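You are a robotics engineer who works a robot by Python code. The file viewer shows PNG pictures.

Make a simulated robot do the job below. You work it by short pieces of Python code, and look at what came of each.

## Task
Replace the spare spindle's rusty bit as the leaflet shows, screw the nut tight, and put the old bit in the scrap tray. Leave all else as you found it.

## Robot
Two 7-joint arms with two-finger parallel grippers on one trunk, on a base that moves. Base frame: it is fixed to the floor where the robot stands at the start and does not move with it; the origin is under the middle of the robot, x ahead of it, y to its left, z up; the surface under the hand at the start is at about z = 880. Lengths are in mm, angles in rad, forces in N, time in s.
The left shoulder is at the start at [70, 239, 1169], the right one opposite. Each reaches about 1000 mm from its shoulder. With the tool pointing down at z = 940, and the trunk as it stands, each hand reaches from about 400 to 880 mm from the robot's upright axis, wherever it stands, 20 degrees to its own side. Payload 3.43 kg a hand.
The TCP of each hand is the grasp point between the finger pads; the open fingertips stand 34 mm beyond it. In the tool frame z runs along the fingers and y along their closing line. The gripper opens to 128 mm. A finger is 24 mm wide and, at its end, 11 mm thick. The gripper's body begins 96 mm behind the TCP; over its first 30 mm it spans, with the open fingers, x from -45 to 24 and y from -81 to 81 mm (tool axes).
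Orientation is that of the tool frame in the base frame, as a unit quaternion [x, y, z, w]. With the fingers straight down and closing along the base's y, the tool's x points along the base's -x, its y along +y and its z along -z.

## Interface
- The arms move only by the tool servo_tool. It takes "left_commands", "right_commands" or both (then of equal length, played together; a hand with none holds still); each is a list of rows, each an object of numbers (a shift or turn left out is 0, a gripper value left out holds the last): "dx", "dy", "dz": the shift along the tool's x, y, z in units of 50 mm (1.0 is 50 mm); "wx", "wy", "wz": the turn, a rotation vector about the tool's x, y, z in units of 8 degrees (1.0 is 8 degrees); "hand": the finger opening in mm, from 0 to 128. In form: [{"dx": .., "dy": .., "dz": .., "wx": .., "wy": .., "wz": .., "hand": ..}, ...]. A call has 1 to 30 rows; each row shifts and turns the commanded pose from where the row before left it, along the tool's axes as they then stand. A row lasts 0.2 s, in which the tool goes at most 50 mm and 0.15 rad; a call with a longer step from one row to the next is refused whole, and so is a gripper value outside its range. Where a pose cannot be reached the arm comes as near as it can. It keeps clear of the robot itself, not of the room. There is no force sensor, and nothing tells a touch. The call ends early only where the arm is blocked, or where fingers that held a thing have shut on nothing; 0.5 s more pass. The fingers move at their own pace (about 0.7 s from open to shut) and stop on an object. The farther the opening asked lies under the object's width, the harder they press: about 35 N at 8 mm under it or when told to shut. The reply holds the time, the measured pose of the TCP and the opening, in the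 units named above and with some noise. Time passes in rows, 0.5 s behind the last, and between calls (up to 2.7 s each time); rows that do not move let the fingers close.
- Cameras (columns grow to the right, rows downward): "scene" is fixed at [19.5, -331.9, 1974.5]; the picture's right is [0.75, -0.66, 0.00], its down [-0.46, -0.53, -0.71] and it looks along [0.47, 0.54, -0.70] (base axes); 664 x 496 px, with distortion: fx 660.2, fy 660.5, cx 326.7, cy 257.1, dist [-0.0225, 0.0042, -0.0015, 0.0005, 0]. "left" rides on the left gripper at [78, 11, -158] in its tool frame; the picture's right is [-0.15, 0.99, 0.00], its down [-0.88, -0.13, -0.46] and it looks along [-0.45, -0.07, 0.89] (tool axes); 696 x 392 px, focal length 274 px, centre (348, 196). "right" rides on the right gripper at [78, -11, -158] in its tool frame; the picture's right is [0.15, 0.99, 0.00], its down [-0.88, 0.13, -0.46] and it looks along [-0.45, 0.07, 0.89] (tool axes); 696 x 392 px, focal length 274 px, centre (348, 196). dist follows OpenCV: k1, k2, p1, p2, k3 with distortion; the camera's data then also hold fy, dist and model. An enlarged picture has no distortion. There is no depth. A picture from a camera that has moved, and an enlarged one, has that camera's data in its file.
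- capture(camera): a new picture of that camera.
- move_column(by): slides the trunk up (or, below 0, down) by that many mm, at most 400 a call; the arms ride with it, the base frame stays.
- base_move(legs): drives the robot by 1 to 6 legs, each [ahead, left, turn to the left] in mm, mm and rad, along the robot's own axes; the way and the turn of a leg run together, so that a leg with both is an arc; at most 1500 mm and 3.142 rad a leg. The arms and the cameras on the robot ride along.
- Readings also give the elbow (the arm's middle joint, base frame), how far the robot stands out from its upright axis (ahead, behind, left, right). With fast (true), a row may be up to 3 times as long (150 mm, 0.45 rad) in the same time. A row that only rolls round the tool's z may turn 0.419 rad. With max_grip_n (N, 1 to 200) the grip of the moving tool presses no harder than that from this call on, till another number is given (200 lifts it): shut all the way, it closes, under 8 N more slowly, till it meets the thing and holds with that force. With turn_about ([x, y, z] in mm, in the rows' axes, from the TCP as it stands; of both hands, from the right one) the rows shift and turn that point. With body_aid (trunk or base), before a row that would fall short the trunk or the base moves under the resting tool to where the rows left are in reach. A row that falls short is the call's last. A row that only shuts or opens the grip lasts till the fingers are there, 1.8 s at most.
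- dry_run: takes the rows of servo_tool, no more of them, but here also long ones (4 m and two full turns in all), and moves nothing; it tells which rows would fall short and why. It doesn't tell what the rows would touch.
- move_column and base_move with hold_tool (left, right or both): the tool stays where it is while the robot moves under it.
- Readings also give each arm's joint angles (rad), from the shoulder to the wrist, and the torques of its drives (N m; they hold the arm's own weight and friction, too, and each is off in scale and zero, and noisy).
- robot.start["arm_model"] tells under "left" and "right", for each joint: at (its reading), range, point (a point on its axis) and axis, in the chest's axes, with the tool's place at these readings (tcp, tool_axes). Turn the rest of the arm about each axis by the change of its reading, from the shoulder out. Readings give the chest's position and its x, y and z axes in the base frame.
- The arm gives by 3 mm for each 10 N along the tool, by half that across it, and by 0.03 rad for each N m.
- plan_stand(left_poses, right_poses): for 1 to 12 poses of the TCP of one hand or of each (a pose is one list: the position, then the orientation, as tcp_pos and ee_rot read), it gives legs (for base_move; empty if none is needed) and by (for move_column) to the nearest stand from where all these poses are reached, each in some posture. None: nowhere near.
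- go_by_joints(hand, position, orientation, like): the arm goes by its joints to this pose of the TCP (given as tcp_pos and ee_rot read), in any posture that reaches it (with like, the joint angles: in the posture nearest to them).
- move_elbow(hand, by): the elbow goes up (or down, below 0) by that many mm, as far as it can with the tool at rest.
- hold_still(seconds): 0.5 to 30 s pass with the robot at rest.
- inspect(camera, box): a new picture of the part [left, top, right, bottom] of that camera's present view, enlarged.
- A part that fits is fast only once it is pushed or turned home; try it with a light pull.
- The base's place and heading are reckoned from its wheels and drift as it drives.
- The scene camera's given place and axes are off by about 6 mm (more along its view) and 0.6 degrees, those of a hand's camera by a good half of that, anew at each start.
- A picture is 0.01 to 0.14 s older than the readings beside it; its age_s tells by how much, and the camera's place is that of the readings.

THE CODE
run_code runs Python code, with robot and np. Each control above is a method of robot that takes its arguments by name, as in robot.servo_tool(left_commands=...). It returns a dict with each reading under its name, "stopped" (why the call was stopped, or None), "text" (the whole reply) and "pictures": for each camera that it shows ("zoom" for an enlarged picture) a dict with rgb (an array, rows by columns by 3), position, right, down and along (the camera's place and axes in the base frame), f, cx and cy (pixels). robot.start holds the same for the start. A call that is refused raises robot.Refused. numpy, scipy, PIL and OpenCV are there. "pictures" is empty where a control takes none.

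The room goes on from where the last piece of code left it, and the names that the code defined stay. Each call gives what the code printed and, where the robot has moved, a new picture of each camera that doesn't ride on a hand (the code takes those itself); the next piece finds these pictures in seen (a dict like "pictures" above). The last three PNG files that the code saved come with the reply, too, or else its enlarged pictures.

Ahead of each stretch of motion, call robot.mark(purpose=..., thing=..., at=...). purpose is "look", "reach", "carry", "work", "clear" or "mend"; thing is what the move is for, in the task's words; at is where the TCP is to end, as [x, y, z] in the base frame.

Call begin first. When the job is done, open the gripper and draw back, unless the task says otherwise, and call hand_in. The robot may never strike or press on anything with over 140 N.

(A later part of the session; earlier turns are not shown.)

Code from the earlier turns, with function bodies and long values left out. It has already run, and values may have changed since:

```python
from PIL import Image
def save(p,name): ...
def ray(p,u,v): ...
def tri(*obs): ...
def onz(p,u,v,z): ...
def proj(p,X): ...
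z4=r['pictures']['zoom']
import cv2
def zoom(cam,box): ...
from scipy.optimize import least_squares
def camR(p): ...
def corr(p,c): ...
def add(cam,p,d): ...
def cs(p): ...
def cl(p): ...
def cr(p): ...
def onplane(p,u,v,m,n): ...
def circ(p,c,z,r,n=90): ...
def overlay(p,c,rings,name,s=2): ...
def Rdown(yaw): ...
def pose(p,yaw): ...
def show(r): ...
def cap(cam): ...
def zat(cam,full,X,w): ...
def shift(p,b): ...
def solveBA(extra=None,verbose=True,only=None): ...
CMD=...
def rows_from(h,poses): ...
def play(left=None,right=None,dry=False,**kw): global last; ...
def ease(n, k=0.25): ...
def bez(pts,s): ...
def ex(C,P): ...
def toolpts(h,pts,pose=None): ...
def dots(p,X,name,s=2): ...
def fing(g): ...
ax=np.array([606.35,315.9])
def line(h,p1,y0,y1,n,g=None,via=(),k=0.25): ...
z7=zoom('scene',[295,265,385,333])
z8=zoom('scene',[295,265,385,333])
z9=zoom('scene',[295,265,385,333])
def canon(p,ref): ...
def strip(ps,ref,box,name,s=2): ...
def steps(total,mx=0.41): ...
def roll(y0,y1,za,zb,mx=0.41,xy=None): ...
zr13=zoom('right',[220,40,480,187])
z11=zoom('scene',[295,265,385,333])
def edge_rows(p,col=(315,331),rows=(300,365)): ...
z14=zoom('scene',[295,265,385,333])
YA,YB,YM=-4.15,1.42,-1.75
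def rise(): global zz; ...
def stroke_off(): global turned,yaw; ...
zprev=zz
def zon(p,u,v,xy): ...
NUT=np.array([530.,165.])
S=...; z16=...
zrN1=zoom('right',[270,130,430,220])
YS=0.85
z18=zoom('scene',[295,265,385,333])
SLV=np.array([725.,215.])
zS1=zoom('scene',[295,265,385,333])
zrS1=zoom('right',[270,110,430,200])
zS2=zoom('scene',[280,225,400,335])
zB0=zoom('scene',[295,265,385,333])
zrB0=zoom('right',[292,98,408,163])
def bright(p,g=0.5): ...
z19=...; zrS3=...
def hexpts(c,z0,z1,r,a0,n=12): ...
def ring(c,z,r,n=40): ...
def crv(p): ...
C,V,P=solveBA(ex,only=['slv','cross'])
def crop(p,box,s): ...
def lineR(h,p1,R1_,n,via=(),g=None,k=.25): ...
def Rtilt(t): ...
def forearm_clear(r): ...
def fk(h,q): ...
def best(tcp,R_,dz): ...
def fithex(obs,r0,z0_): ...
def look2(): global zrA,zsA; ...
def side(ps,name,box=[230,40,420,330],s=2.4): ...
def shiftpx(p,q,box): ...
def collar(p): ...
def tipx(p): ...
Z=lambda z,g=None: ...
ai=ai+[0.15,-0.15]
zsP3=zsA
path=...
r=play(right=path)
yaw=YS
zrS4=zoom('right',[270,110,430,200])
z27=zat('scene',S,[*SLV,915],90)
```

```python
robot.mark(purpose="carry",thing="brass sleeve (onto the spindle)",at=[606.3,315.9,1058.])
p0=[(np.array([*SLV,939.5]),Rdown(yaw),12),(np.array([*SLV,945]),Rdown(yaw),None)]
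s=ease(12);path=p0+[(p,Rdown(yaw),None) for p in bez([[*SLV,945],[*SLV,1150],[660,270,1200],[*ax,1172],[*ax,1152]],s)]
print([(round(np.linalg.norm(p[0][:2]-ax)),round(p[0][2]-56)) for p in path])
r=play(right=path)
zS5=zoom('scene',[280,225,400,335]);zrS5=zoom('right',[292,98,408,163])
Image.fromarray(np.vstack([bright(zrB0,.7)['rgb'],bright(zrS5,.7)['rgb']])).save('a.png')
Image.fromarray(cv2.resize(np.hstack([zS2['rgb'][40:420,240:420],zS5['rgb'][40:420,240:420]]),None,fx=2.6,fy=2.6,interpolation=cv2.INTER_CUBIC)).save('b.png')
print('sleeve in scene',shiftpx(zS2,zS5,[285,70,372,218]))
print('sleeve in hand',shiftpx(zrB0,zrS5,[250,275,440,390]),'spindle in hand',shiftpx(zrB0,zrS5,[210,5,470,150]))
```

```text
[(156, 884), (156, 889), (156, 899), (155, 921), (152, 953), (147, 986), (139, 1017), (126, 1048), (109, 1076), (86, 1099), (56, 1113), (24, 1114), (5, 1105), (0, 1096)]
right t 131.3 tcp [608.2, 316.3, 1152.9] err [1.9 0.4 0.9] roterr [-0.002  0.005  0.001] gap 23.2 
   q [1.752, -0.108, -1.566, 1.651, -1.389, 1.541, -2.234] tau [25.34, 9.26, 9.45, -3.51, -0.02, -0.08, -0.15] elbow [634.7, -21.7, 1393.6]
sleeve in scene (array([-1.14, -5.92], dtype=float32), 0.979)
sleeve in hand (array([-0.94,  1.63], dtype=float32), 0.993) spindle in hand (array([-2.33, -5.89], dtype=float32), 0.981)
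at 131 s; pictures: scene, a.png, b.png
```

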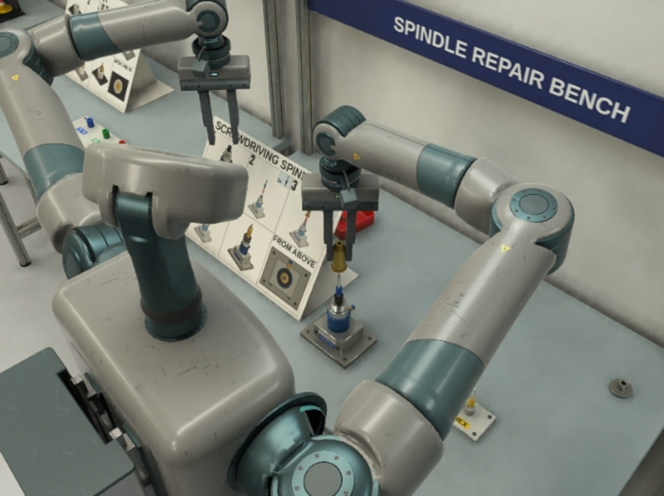

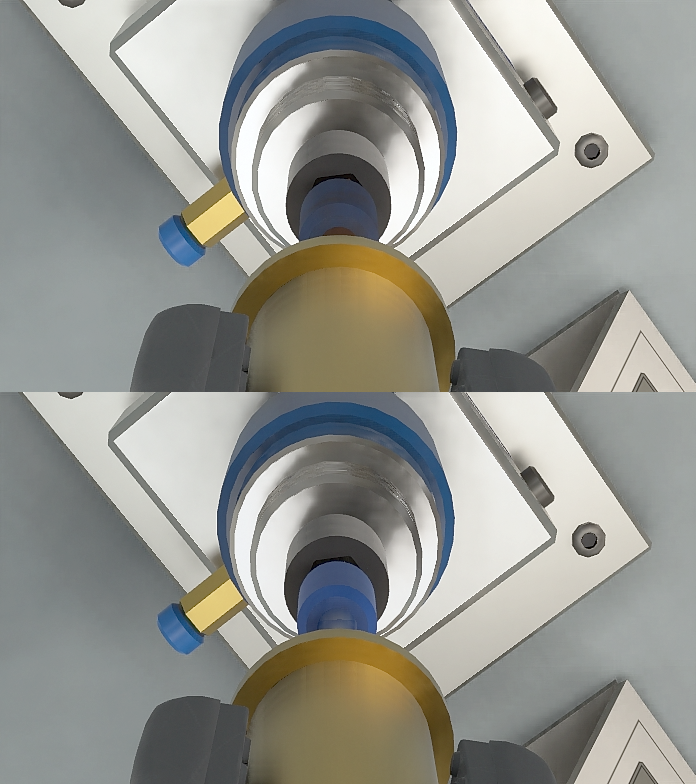

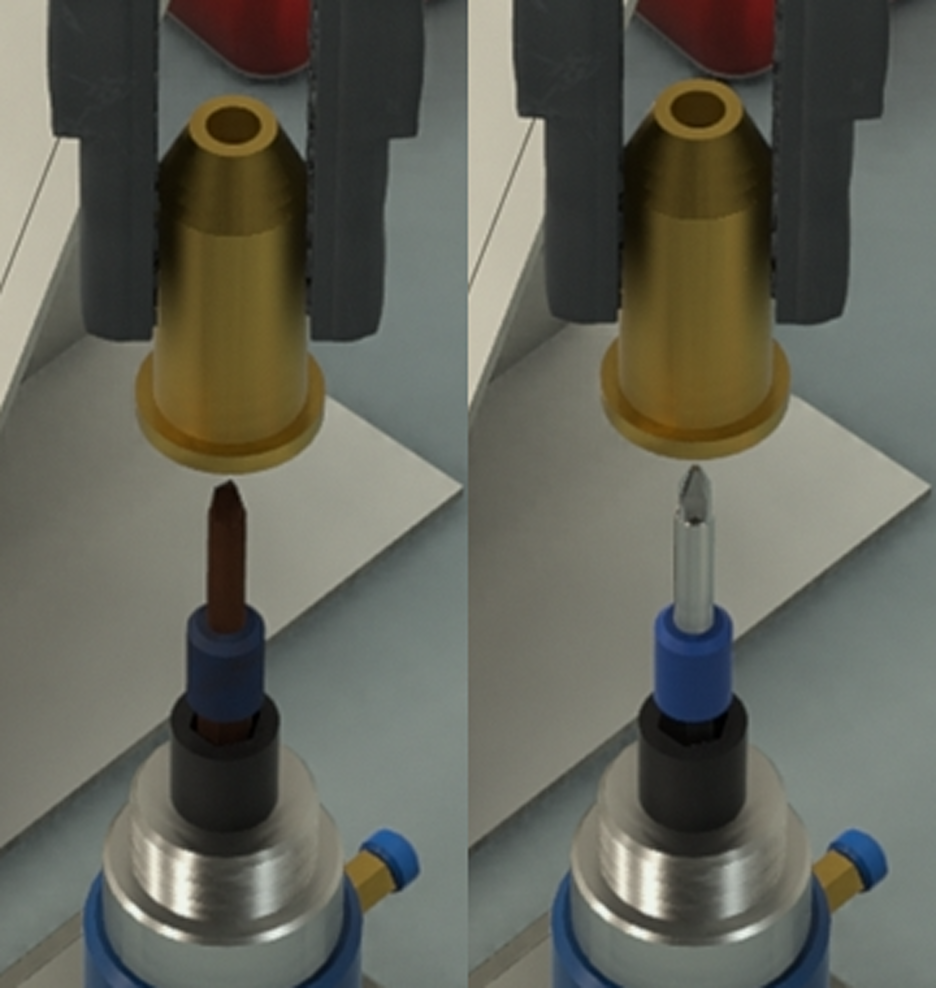

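```python
ai=ax+[-0.33,-0.38]
r=play(right=[Z(z) for z in (1146,1134,1118,1102,1089,1082)])
zS6=zoom('scene',[295,265,385,333]);zrS6=zoom('right',[270,110,430,200])
Image.fromarray(np.vstack([bright(zrS1,.7)['rgb'],bright(zrS6,.7)['rgb']])).save('a.png')
side([zS1,zS6],'b.png',[230,0,420,380])
print('spindle in hand',shiftpx(zrS1,zrS6,[240,10,440,100]))
```

```text
right t 132.9 tcp [607.4, 313.7, 1083.1] err [ 1.4 -1.8  1.1] roterr [ 0.003  0.003 -0.001] gap 23.2 
   q [1.655, -0.103, -1.653, 1.686, -1.499, 1.466, -2.21] tau [25.3, 7.8, 9.67, -2.74, -0.04, -0.1, -0.15] elbow [639.7, -23.6, 1350.5]
spindle in hand (array([  9.45, -16.08], dtype=float32), 0.844)
at 133 s; pictures: scene, a.png, b.png
```

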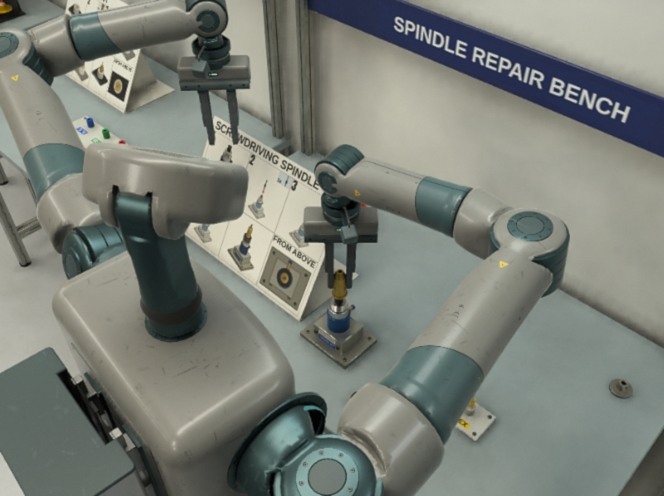

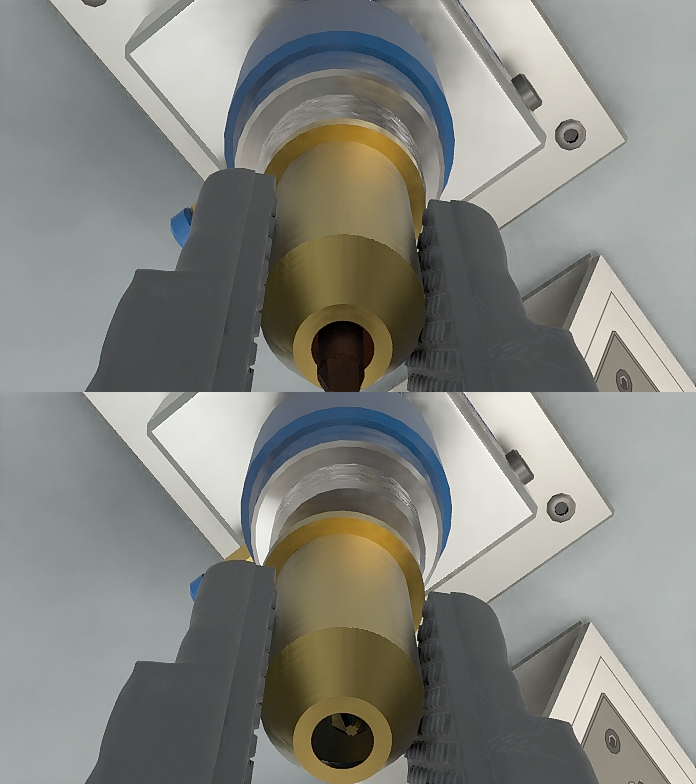

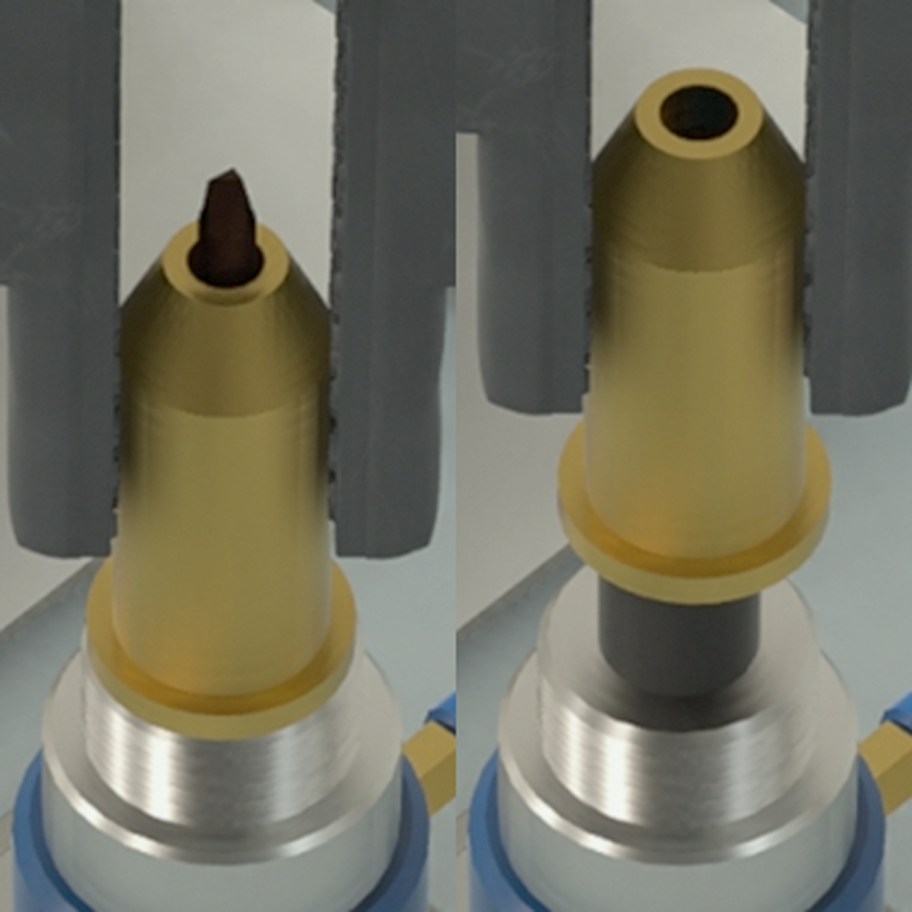

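```python
def solve_shift(scene_ref,X,duv_scene,hand_ref,Xh,duv_hand):
    def f(d):
        return np.r_[proj(cs(scene_ref),X+d)-proj(cs(scene_ref),X)-duv_scene, np.concatenate([proj(cr(hand_ref),x-d)-proj(cr(hand_ref),x)-u for x,u in zip(Xh,duv_hand)])]
    s=least_squares(f,np.zeros(3));return s.x.round(2),s.fun.round(1)
print(solve_shift(zS1,P['slv'],np.array([243-226.5,112-260])/2.4,zrS1,[P['sFL']],[np.array([561.5-570.5,116-134])]))
print('seated ref vs original', shiftpx(dict(rgb=canon(z4,z8)),zS1,[300,112,350,180]))
```

```text
(array([ 0.42, -2.27, 24.47]), array([ 0.9,  0.4, -0.9, -0.6]))
seated ref vs original (array([-1.21,  1.31], dtype=float32), 0.654)
at 133 s; pictures: none, as the robot has not moved
```

```python
ai=ai+[0,1.7]
r=play(right=[Z(1081),Z(1079.5),Z(1079)])
zS7=zoom('scene',[295,265,385,333]);zrS7=zoom('right',[270,110,430,200])
Image.fromarray(np.vstack([bright(zrS6,.7)['rgb'],bright(zrS7,.7)['rgb']])).save('a.png')
side([zS1,zS6,zS7],'b.png',[230,0,420,380])
a=shiftpx(zS6,zS7,[280,20,380,140]);b=shiftpx(zrS6,zrS7,[530,90,620,150]);print(a,b)
print(solve_shift(zS6,P['slv']+[0,0,24],a[0],zrS6,[P['sFL']],[b[0]]))
```

```text
right t 133.8 tcp [608.0, 317.4, 1079.2] err [2.  0.2 0.2] roterr [ 0.003  0.003 -0.001] gap 23.2 
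   q [1.649, -0.112, -1.656, 1.674, -1.504, 1.463, -2.211] tau [25.42, 6.95, 9.42, -2.98, -0.04, -0.09, -0.16] elbow [642.5, -22.5, 1348.0]
(array([-7.88,  2.23], dtype=float32), 0.998) (array([-2.15, -7.24], dtype=float32), 0.98)
(array([ 0.4 ,  3.48, -3.77]), array([ 0.,  0., -0., -0.]))
at 134 s; pictures: scene, a.png, b.png
```

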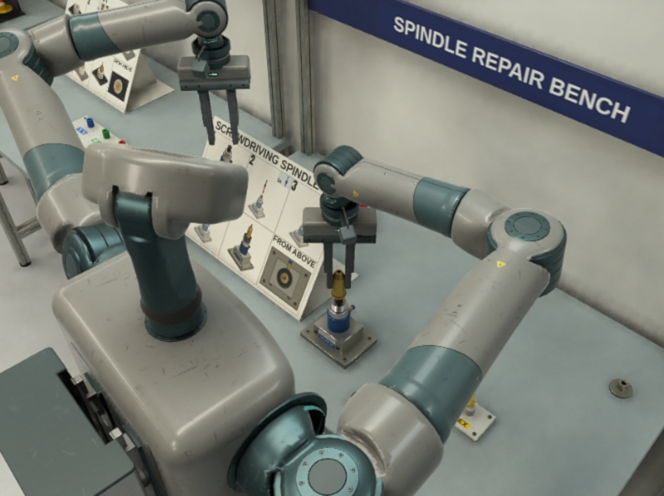

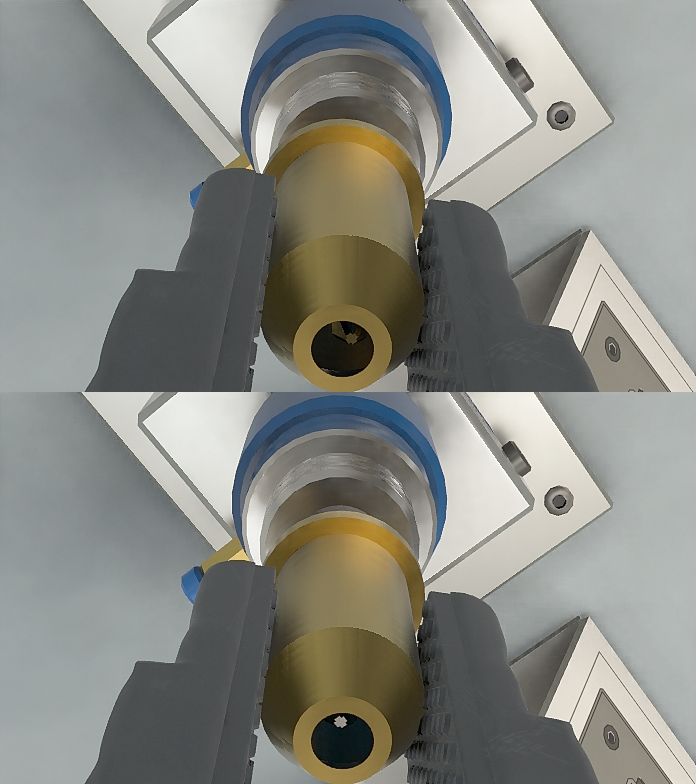

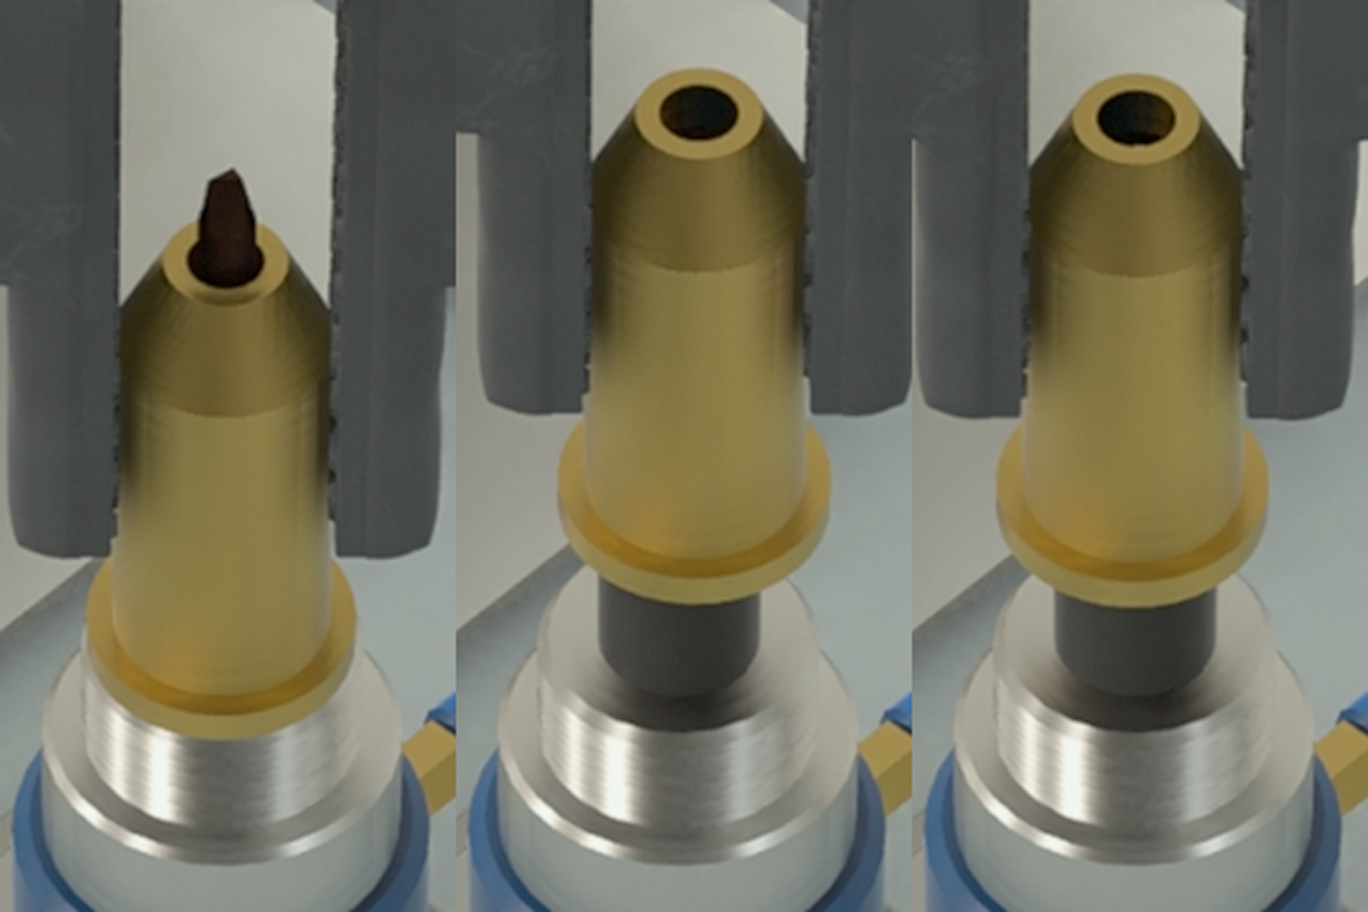

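```python
ai=ai+[-0.4,-1.0]
r=play(right=[Z(z) for z in (1079,1078.3,1077,1075,1072,1068.5,1065,1061.5,1058.5,1056.5,1055)])
zS8=zoom('scene',[295,265,385,333]);zrS8=zoom('right',[270,110,430,200])
Image.fromarray(np.vstack([bright(zrS1,.7)['rgb'],bright(zrS8,.7)['rgb']])).save('a.png')
side([z18,zS1,zS8],'b.png',[230,0,420,380])
a=shiftpx(zS1,zS8,[262,130,380,312]);b=shiftpx(zrS1,zrS8,[540,100,630,170]);print(a,b)
print(solve_shift(zS1,P['slv']+[0,0,-40],a[0],zrS1,[P['sFL']],[b[0]]))
```

```text
right t 136.2 tcp [606.8, 314.4, 1059.5] err [ 1.2 -1.8  4.5] roterr [ 0.     0.004 -0.001] gap 23.2 
   q [1.621, -0.112, -1.684, 1.674, -1.532, 1.445, -2.21] tau [22.51, 6.63, 7.15, -2.99, -0.22, -0.36, -0.21] elbow [641.0, -24.0, 1336.5]
(array([ 1.45, -1.04], dtype=float32), 0.979) (array([2.7 , 1.49], dtype=float32), 0.998)
(array([ 0.3 , -0.64,  0.51]), array([ 1. ,  0.5, -0.9, -0.7]))
at 136 s; pictures: scene, a.png, b.png
```

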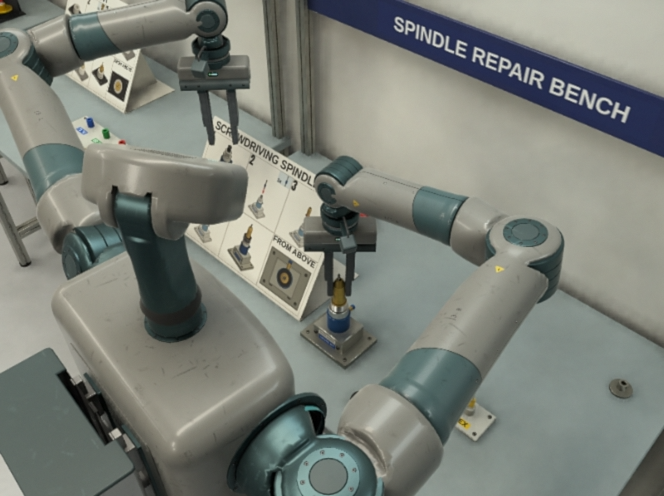

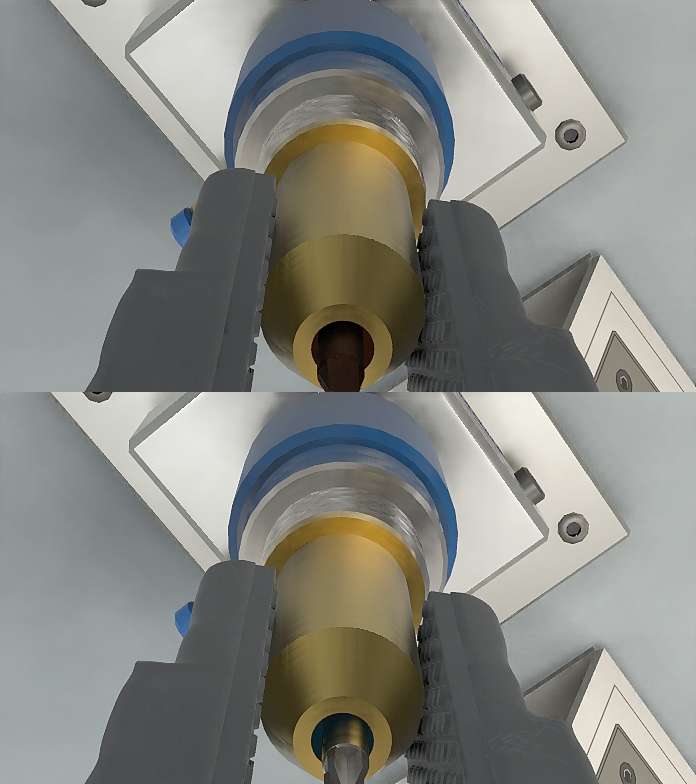

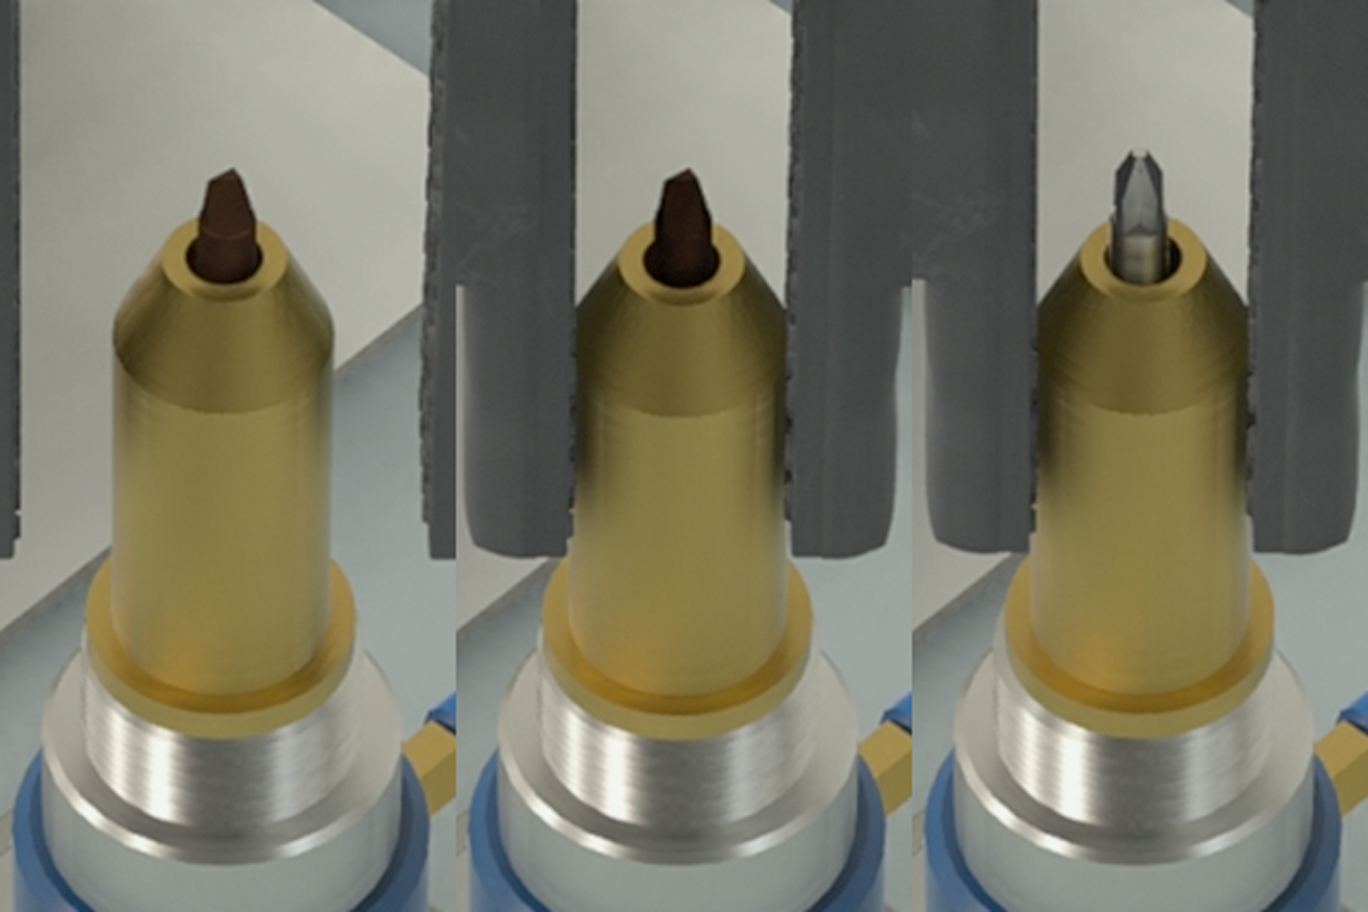

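```python
ai=ai+[-0.15,0.35]
robot.mark(purpose="clear",thing="brass sleeve",at=[float(ai[0]),float(ai[1]),1130.])
r=play(right=[Z(1058),Z(1058,44),Z(1070,50),Z(1098,56),Z(1130,60)])
zS9=zoom('scene',[295,265,385,333])
ax=np.array([605.8,316.4])
robot.mark(purpose="reach",thing="nut",at=[530.,165.,918.])
n2=NUT+[-0.5,0.3]
path=line('right',[*n2,950],yaw,1.2,11,via=[[545,195,1140],[*n2,1100]])+[(np.array([*n2,z]),Rdown(1.2),None) for z in (936,925,919.5,918)]
r=play(right=path);yaw=1.2
zrN2=zoom('right',[270,130,430,220]);z28=zat('scene',S,[*NUT,905],90)
Image.fromarray(np.vstack([bright(zrN1,.6)['rgb'],bright(zrN2,.6)['rgb']])).save('a.png');Image.fromarray(np.hstack([z16['rgb'],canon(z28,z16)])).save('b.png')
side([z4,z18,zS9],'c.png',[230,0,420,380])
```

```text
right t 138.0 tcp [608.1, 317.9, 1128.7] err [ 2.6  1.3 -1.3] roterr [ 0.002  0.005 -0.001] gap 60.3 
   q [1.712, -0.108, -1.59, 1.665, -1.433, 1.52, -2.222] tau [25.97, 7.7, 9.86, -3.54, 0.09, 0.09, -0.25] elbow [637.6, -21.7, 1377.8]
right t 141.5 tcp [532.0, 163.5, 920.0] err [ 2.5 -1.8  2. ] roterr [ 0.003 -0.001 -0.002] gap 60.3 
   q [1.414, 0.175, -1.908, 2.128, -1.906, 1.349, -2.323] tau [23.0, 5.34, 7.5, -0.06, -0.06, -0.09, -0.25] elbow [643.6, -146.0, 1242.1]
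at 142 s; pictures: scene, a.png, b.png, c.png
```

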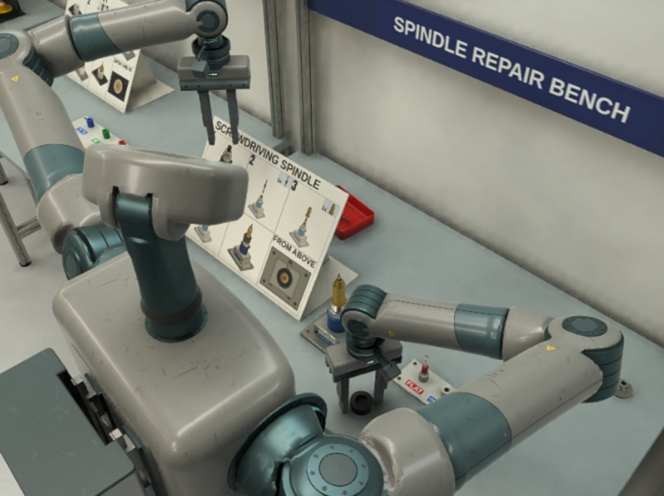

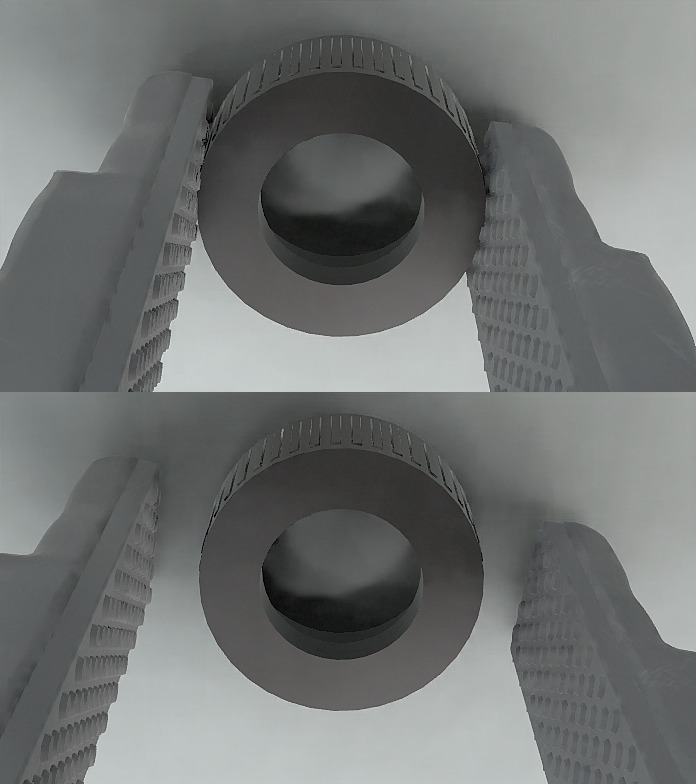

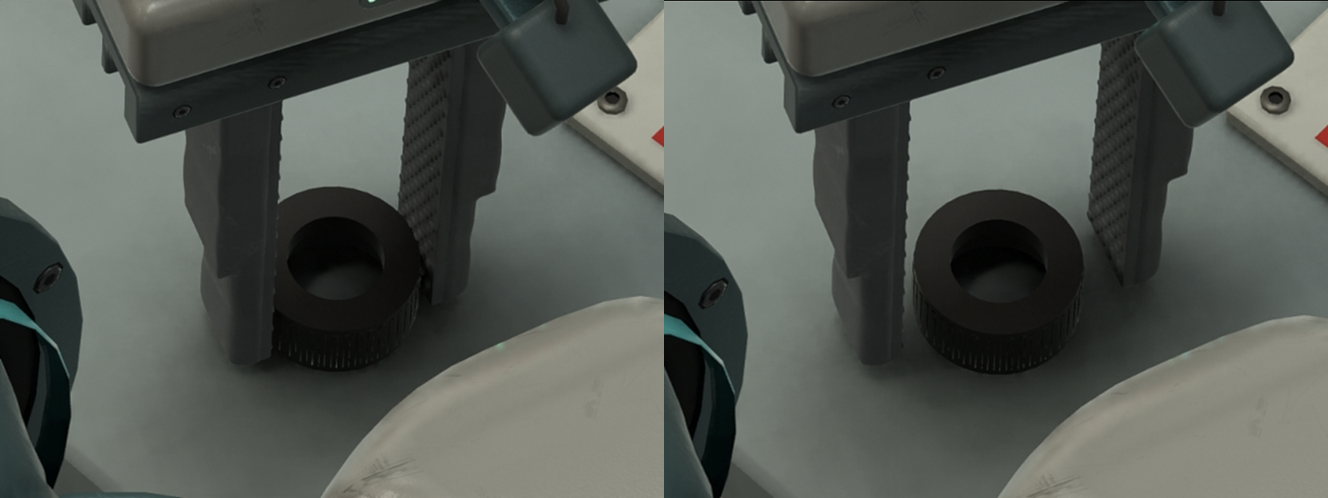

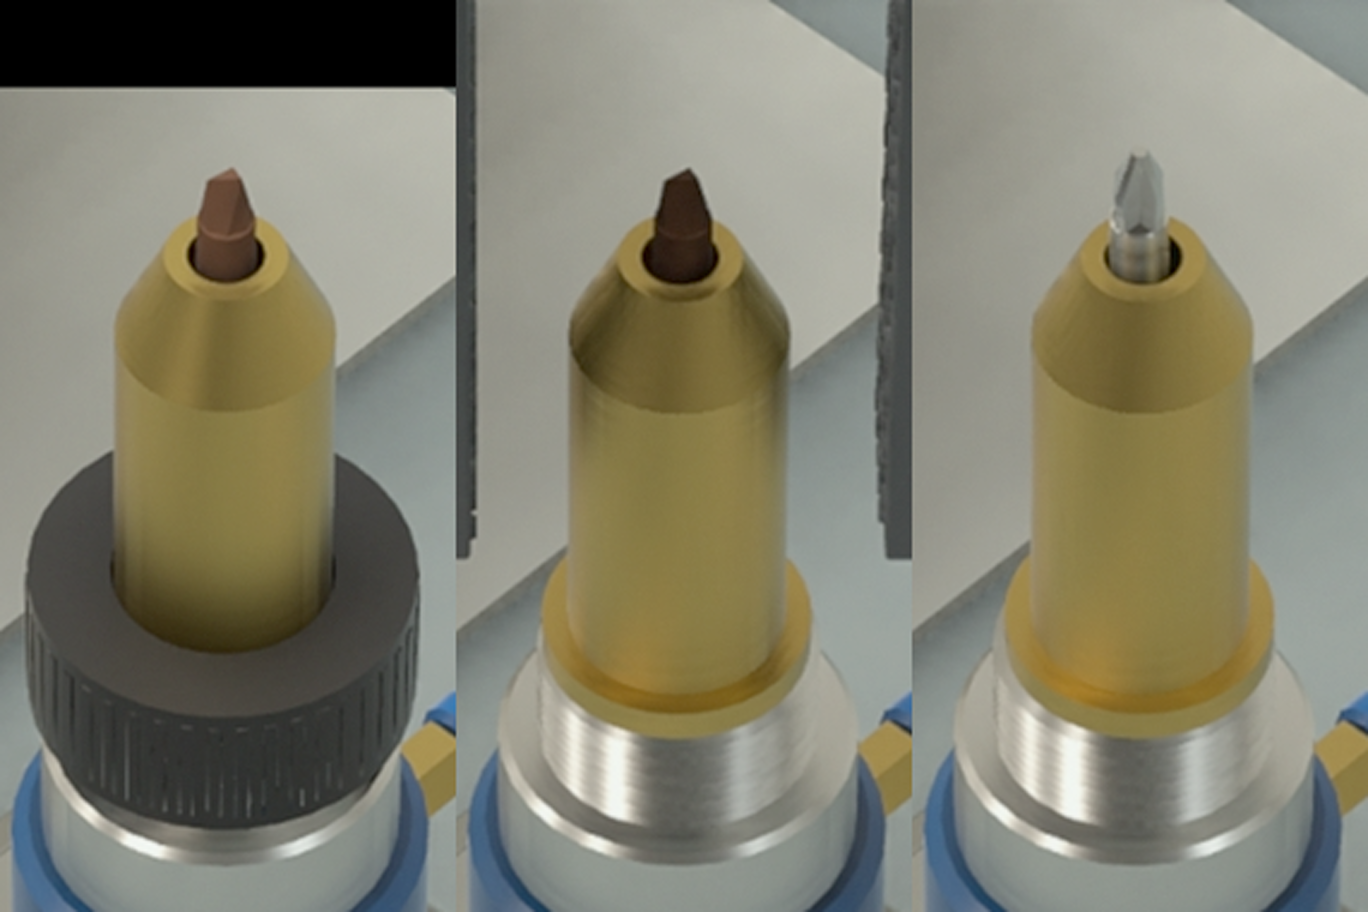

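```python
n3=n2-1.4*np.array([np.cos(1.2),np.sin(1.2)])
r=play(right=[(np.array([*n3,915.8]),Rdown(yaw),52),(np.array([*n3,915.8]),Rdown(yaw),None),(np.array([*n3,915.8]),Rdown(yaw),30)])
zrN3=zoom('right',[270,130,430,220])
robot.mark(purpose="carry",thing="nut (onto the spindle)",at=[605.8,316.4,1033.])
if 41<r['right_finger_gap']<45:
    path=line('right',[*ax,1132],yaw,YB,13,via=[[*n3,1130],[570,245,1185],[*ax,1150]])
    print([(round(np.linalg.norm(p[0][:2]-ax)),round(p[0][2]-35)) for p in path])
    r=play(right=path+[(np.array([*ax,z]),Rdown(YB),None) for z in (1120,1108,1100,1096,1094.5)]);yaw=YB
    zN4=zoom('scene',[295,255,385,323]);zrN4=zoom('right',[270,130,430,220])
    Image.fromarray(np.vstack([bright(zrN3,.6)['rgb'],bright(zrN4,.6)['rgb']])).save('a.png')
    save(crop(bright(zN4,.7),[200,40,450,420],2.6),'b.png')
```

```text
right t 142.6 tcp [529.7, 162.3, 917.5] err [ 0.7 -1.7  1.7] roterr [ 0.002  0.004 -0.002] gap 43.3 
   q [1.41, 0.18, -1.911, 2.128, -1.909, 1.347, -2.327] tau [24.36, 5.54, 8.0, 0.32, -0.03, 0.12, -0.18] elbow [643.3, -148.1, 1237.8]
[(171, 891), (170, 911), (168, 940), (163, 972), (156, 1004), (145, 1035), (130, 1063), (110, 1089), (83, 1107), (52, 1117), (23, 1114), (5, 1105), (0, 1097)]
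right t 146.6 tcp [607.1, 316.0, 1094.5] err [ 1.3 -0.4  0. ] roterr [ 0.     0.    -0.001] gap 43.4 
   q [1.674, -0.11, -1.639, 1.676, -1.48, 1.48, -2.784] tau [25.77, 8.21, 9.54, -2.67, -0.06, -0.11, -0.15] elbow [640.8, -21.8, 1360.5]
at 147 s; pictures: scene, a.png, b.png
```

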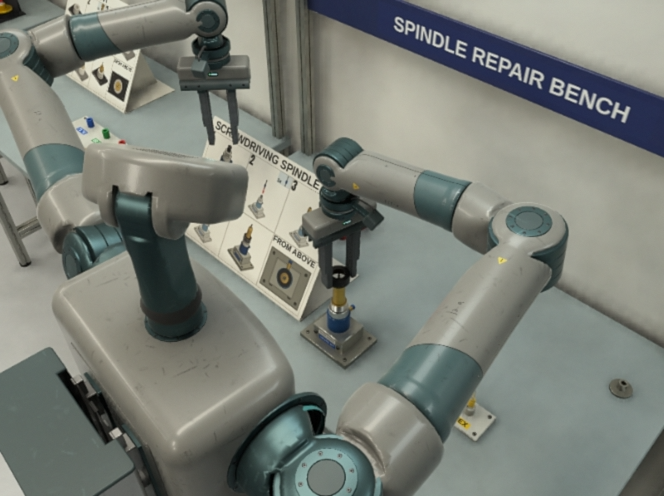

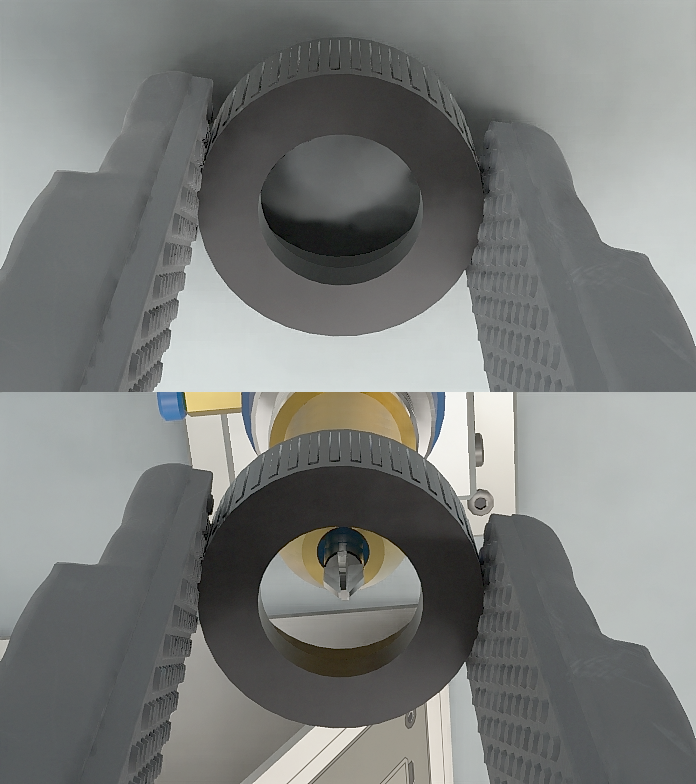

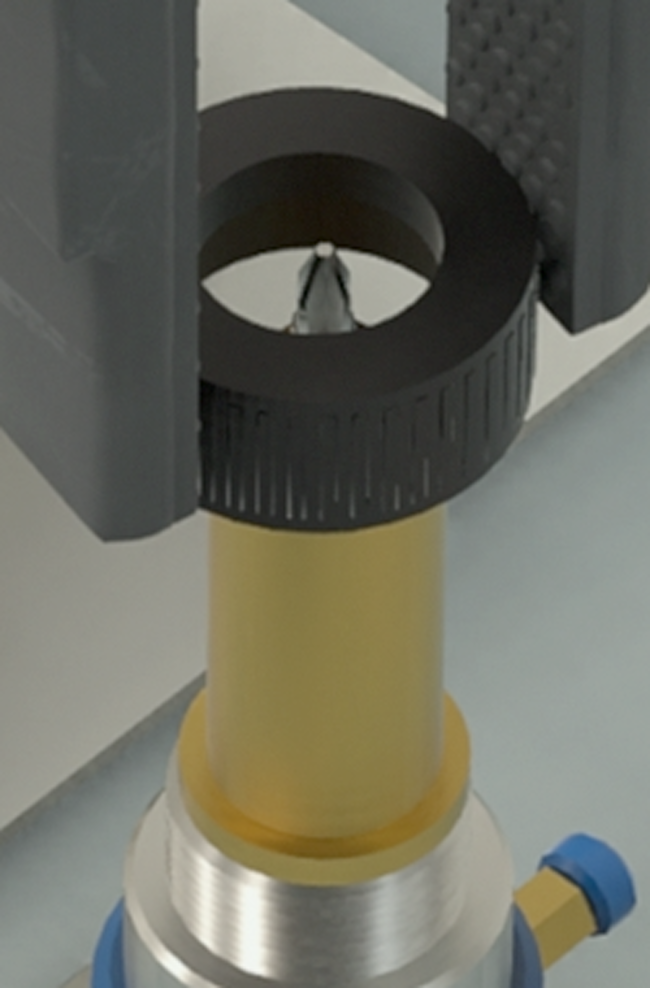

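```python
ax=ax+[0.15,-0.45];ai=ax
r=play(right=[Z(z) for z in (1091,1085,1078,1072,1066,1060,1054,1048,1043,1039,1035.5,1032.5,1030)])
print('rise',rise());zN5=zz
zrN5=zoom('right',[220,40,480,187]);Image.fromarray(np.vstack([zr13['rgb'],zrN5['rgb']])).save('a.png')
strip([z4,zprev,zz],z8,[210,40,440,440],'b.png')
```

```text
right t 149.5 tcp [607.7, 313.9, 1035.4] err [ 1.8 -2.1  5.4] roterr [-0.001  0.002 -0.001] gap 43.3 
   q [1.588, -0.119, -1.716, 1.665, -1.567, 1.422, -2.78] tau [21.89, 6.36, 6.33, -3.12, -0.48, -0.69, -0.23] elbow [644.5, -19.1, 1321.6]
rise 6.001054524081187
at 149 s; pictures: scene, a.png, b.png
```

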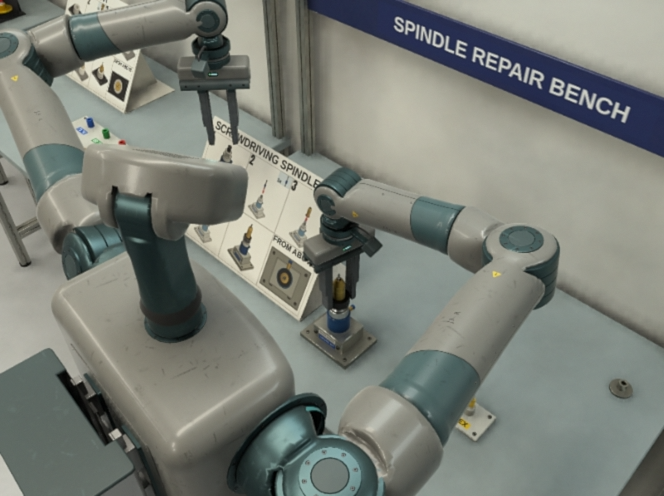

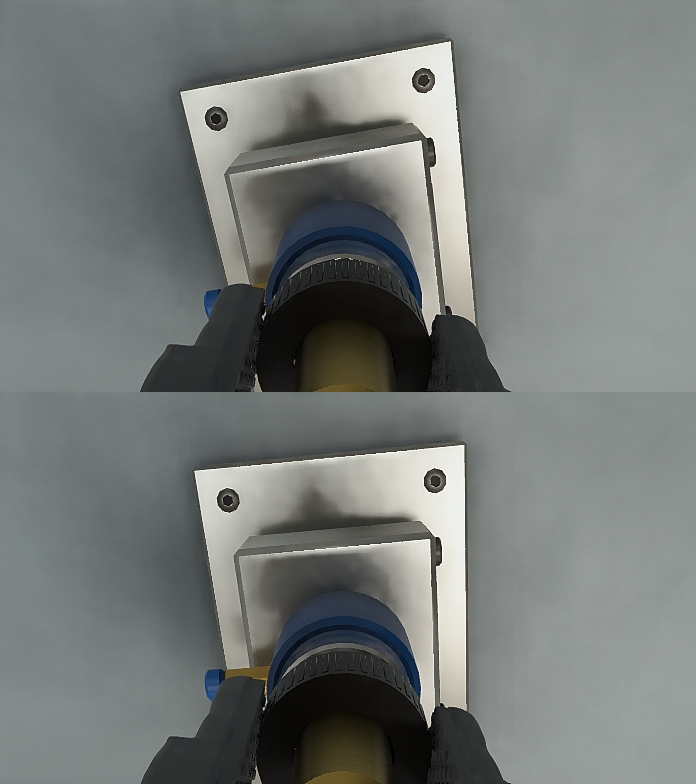

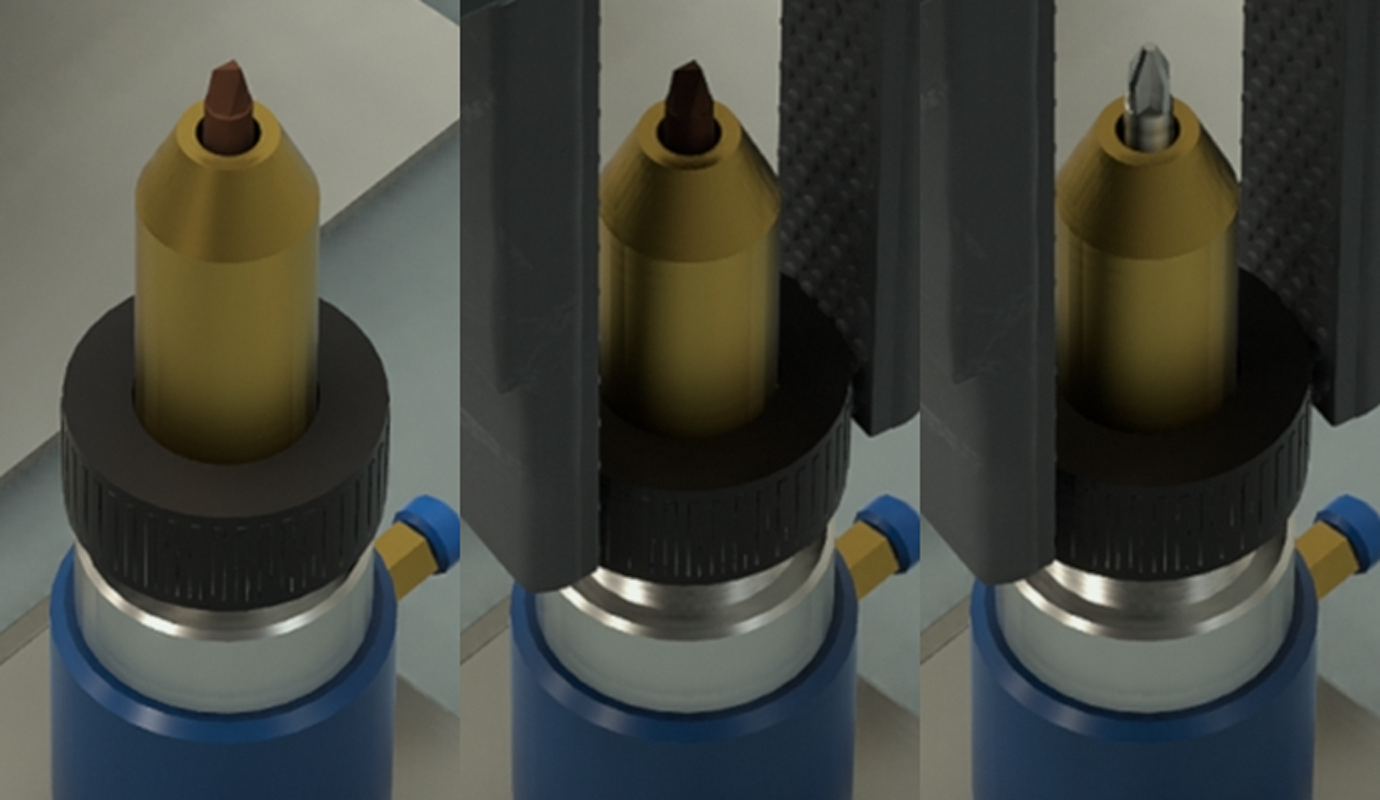

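```python
robot.mark(purpose="work",thing="nut (screw tight)",at=[float(ax[0]),float(ax[1]),1027.])
r=play(right=roll(YB,YA,1030,1029.7));yaw=YA
print('rise',rise())
zrN6=zoom('right',[220,40,480,187]);save(zrN6,'a.png')
strip([z4,zN5,zz],z8,[210,40,440,440],'b.png')
```

```text
right t 153.0 tcp [606.7, 314.8, 1034.0] err [ 0.8 -1.1  4.3] roterr [-0.003 -0.001  0.002] gap 43.2 
   q [1.597, -0.12, -1.728, 1.665, -1.564, 1.41, 2.789] tau [24.15, 6.43, 8.44, -3.2, -0.63, -0.69, -0.16] elbow [643.1, -16.7, 1324.8]
rise -4.161356971474267
at 153 s; pictures: scene, a.png, b.png
```

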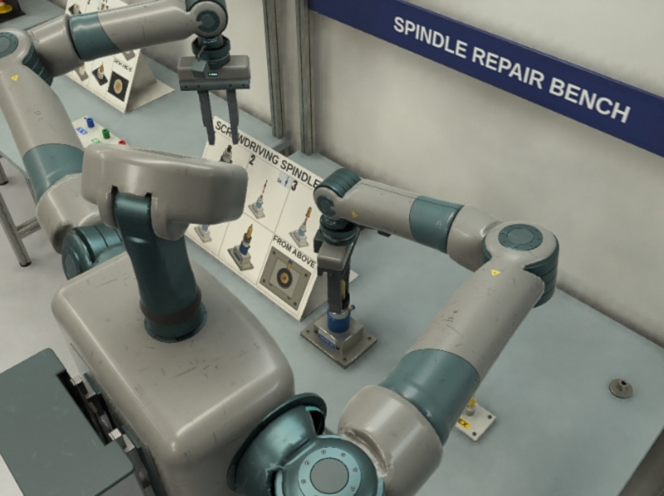

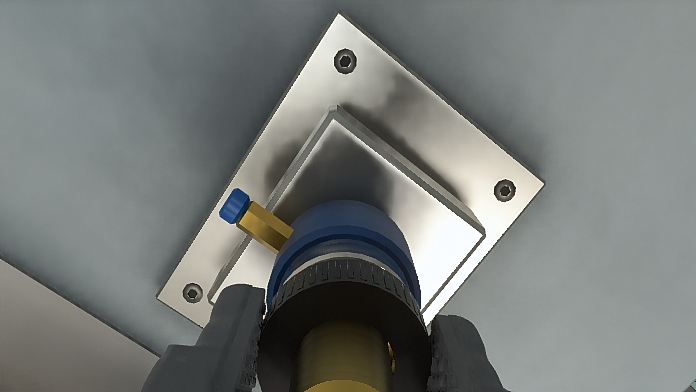

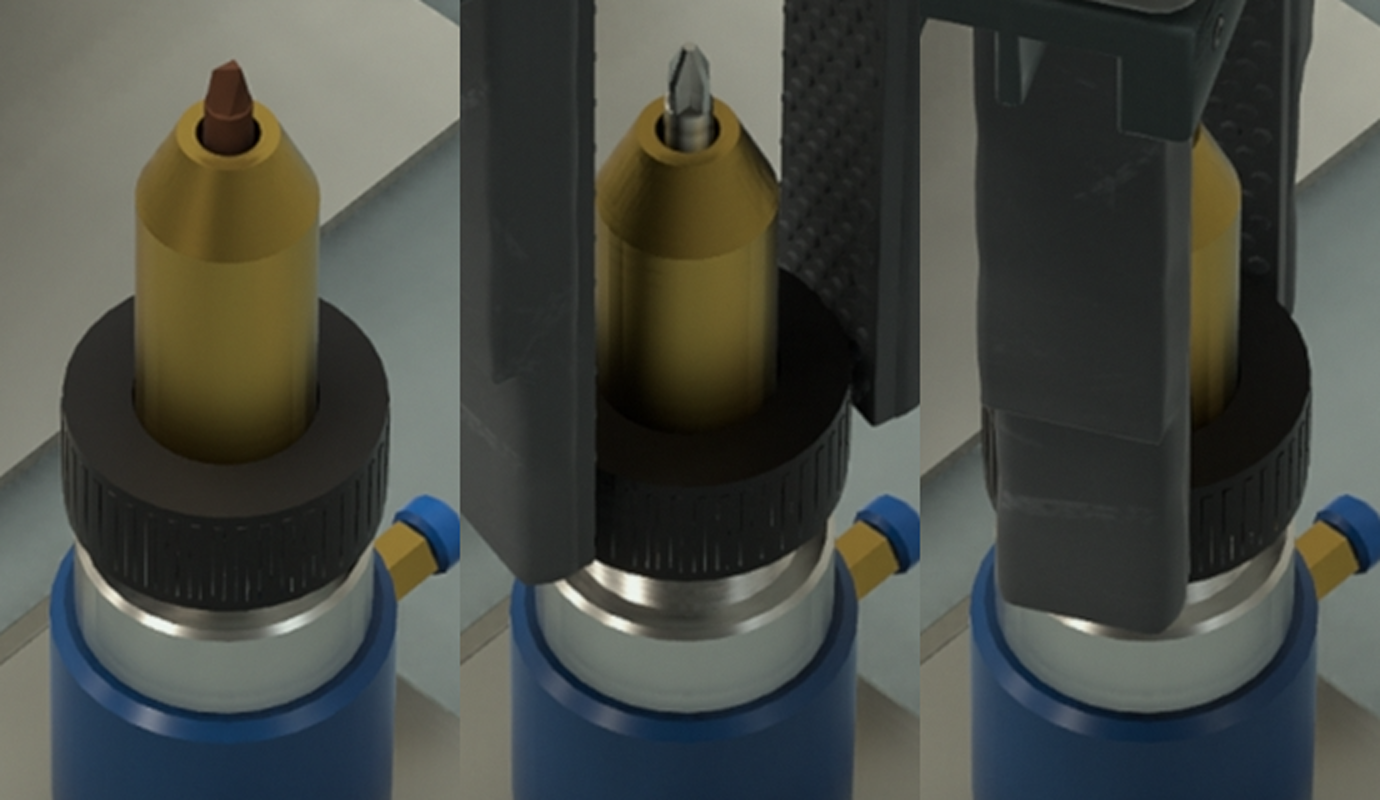

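```python
def edge2(p):
    g=canon(p,z8).astype(float).mean(2);o=[]
    for c in range(350,362):
        pr=g[312:352,c];i=np.argmax((pr[:-2]>55)&(pr[1:-1]>55)&(pr[2:]>55));o.append(312+i-(pr[i]-55)/(pr[i]-pr[i-1]))
    return np.mean(o)
E0=edge2(z14)+3.8*2.48
for n_,p in dict(z4=z4,z7=z7,z9=z9,z11=z11,z14=z14,zprev=zprev,zN5=zN5,now=zz).items(): print(n_,round((E0-edge2(p))/2.48,2))
```

```text
z4 -0.18
z7 4.0
z9 1.17
z11 2.52
z14 3.8
zprev 5.09
zN5 5.91
now 4.63
at 153 s; pictures: none, as the robot has not moved
```

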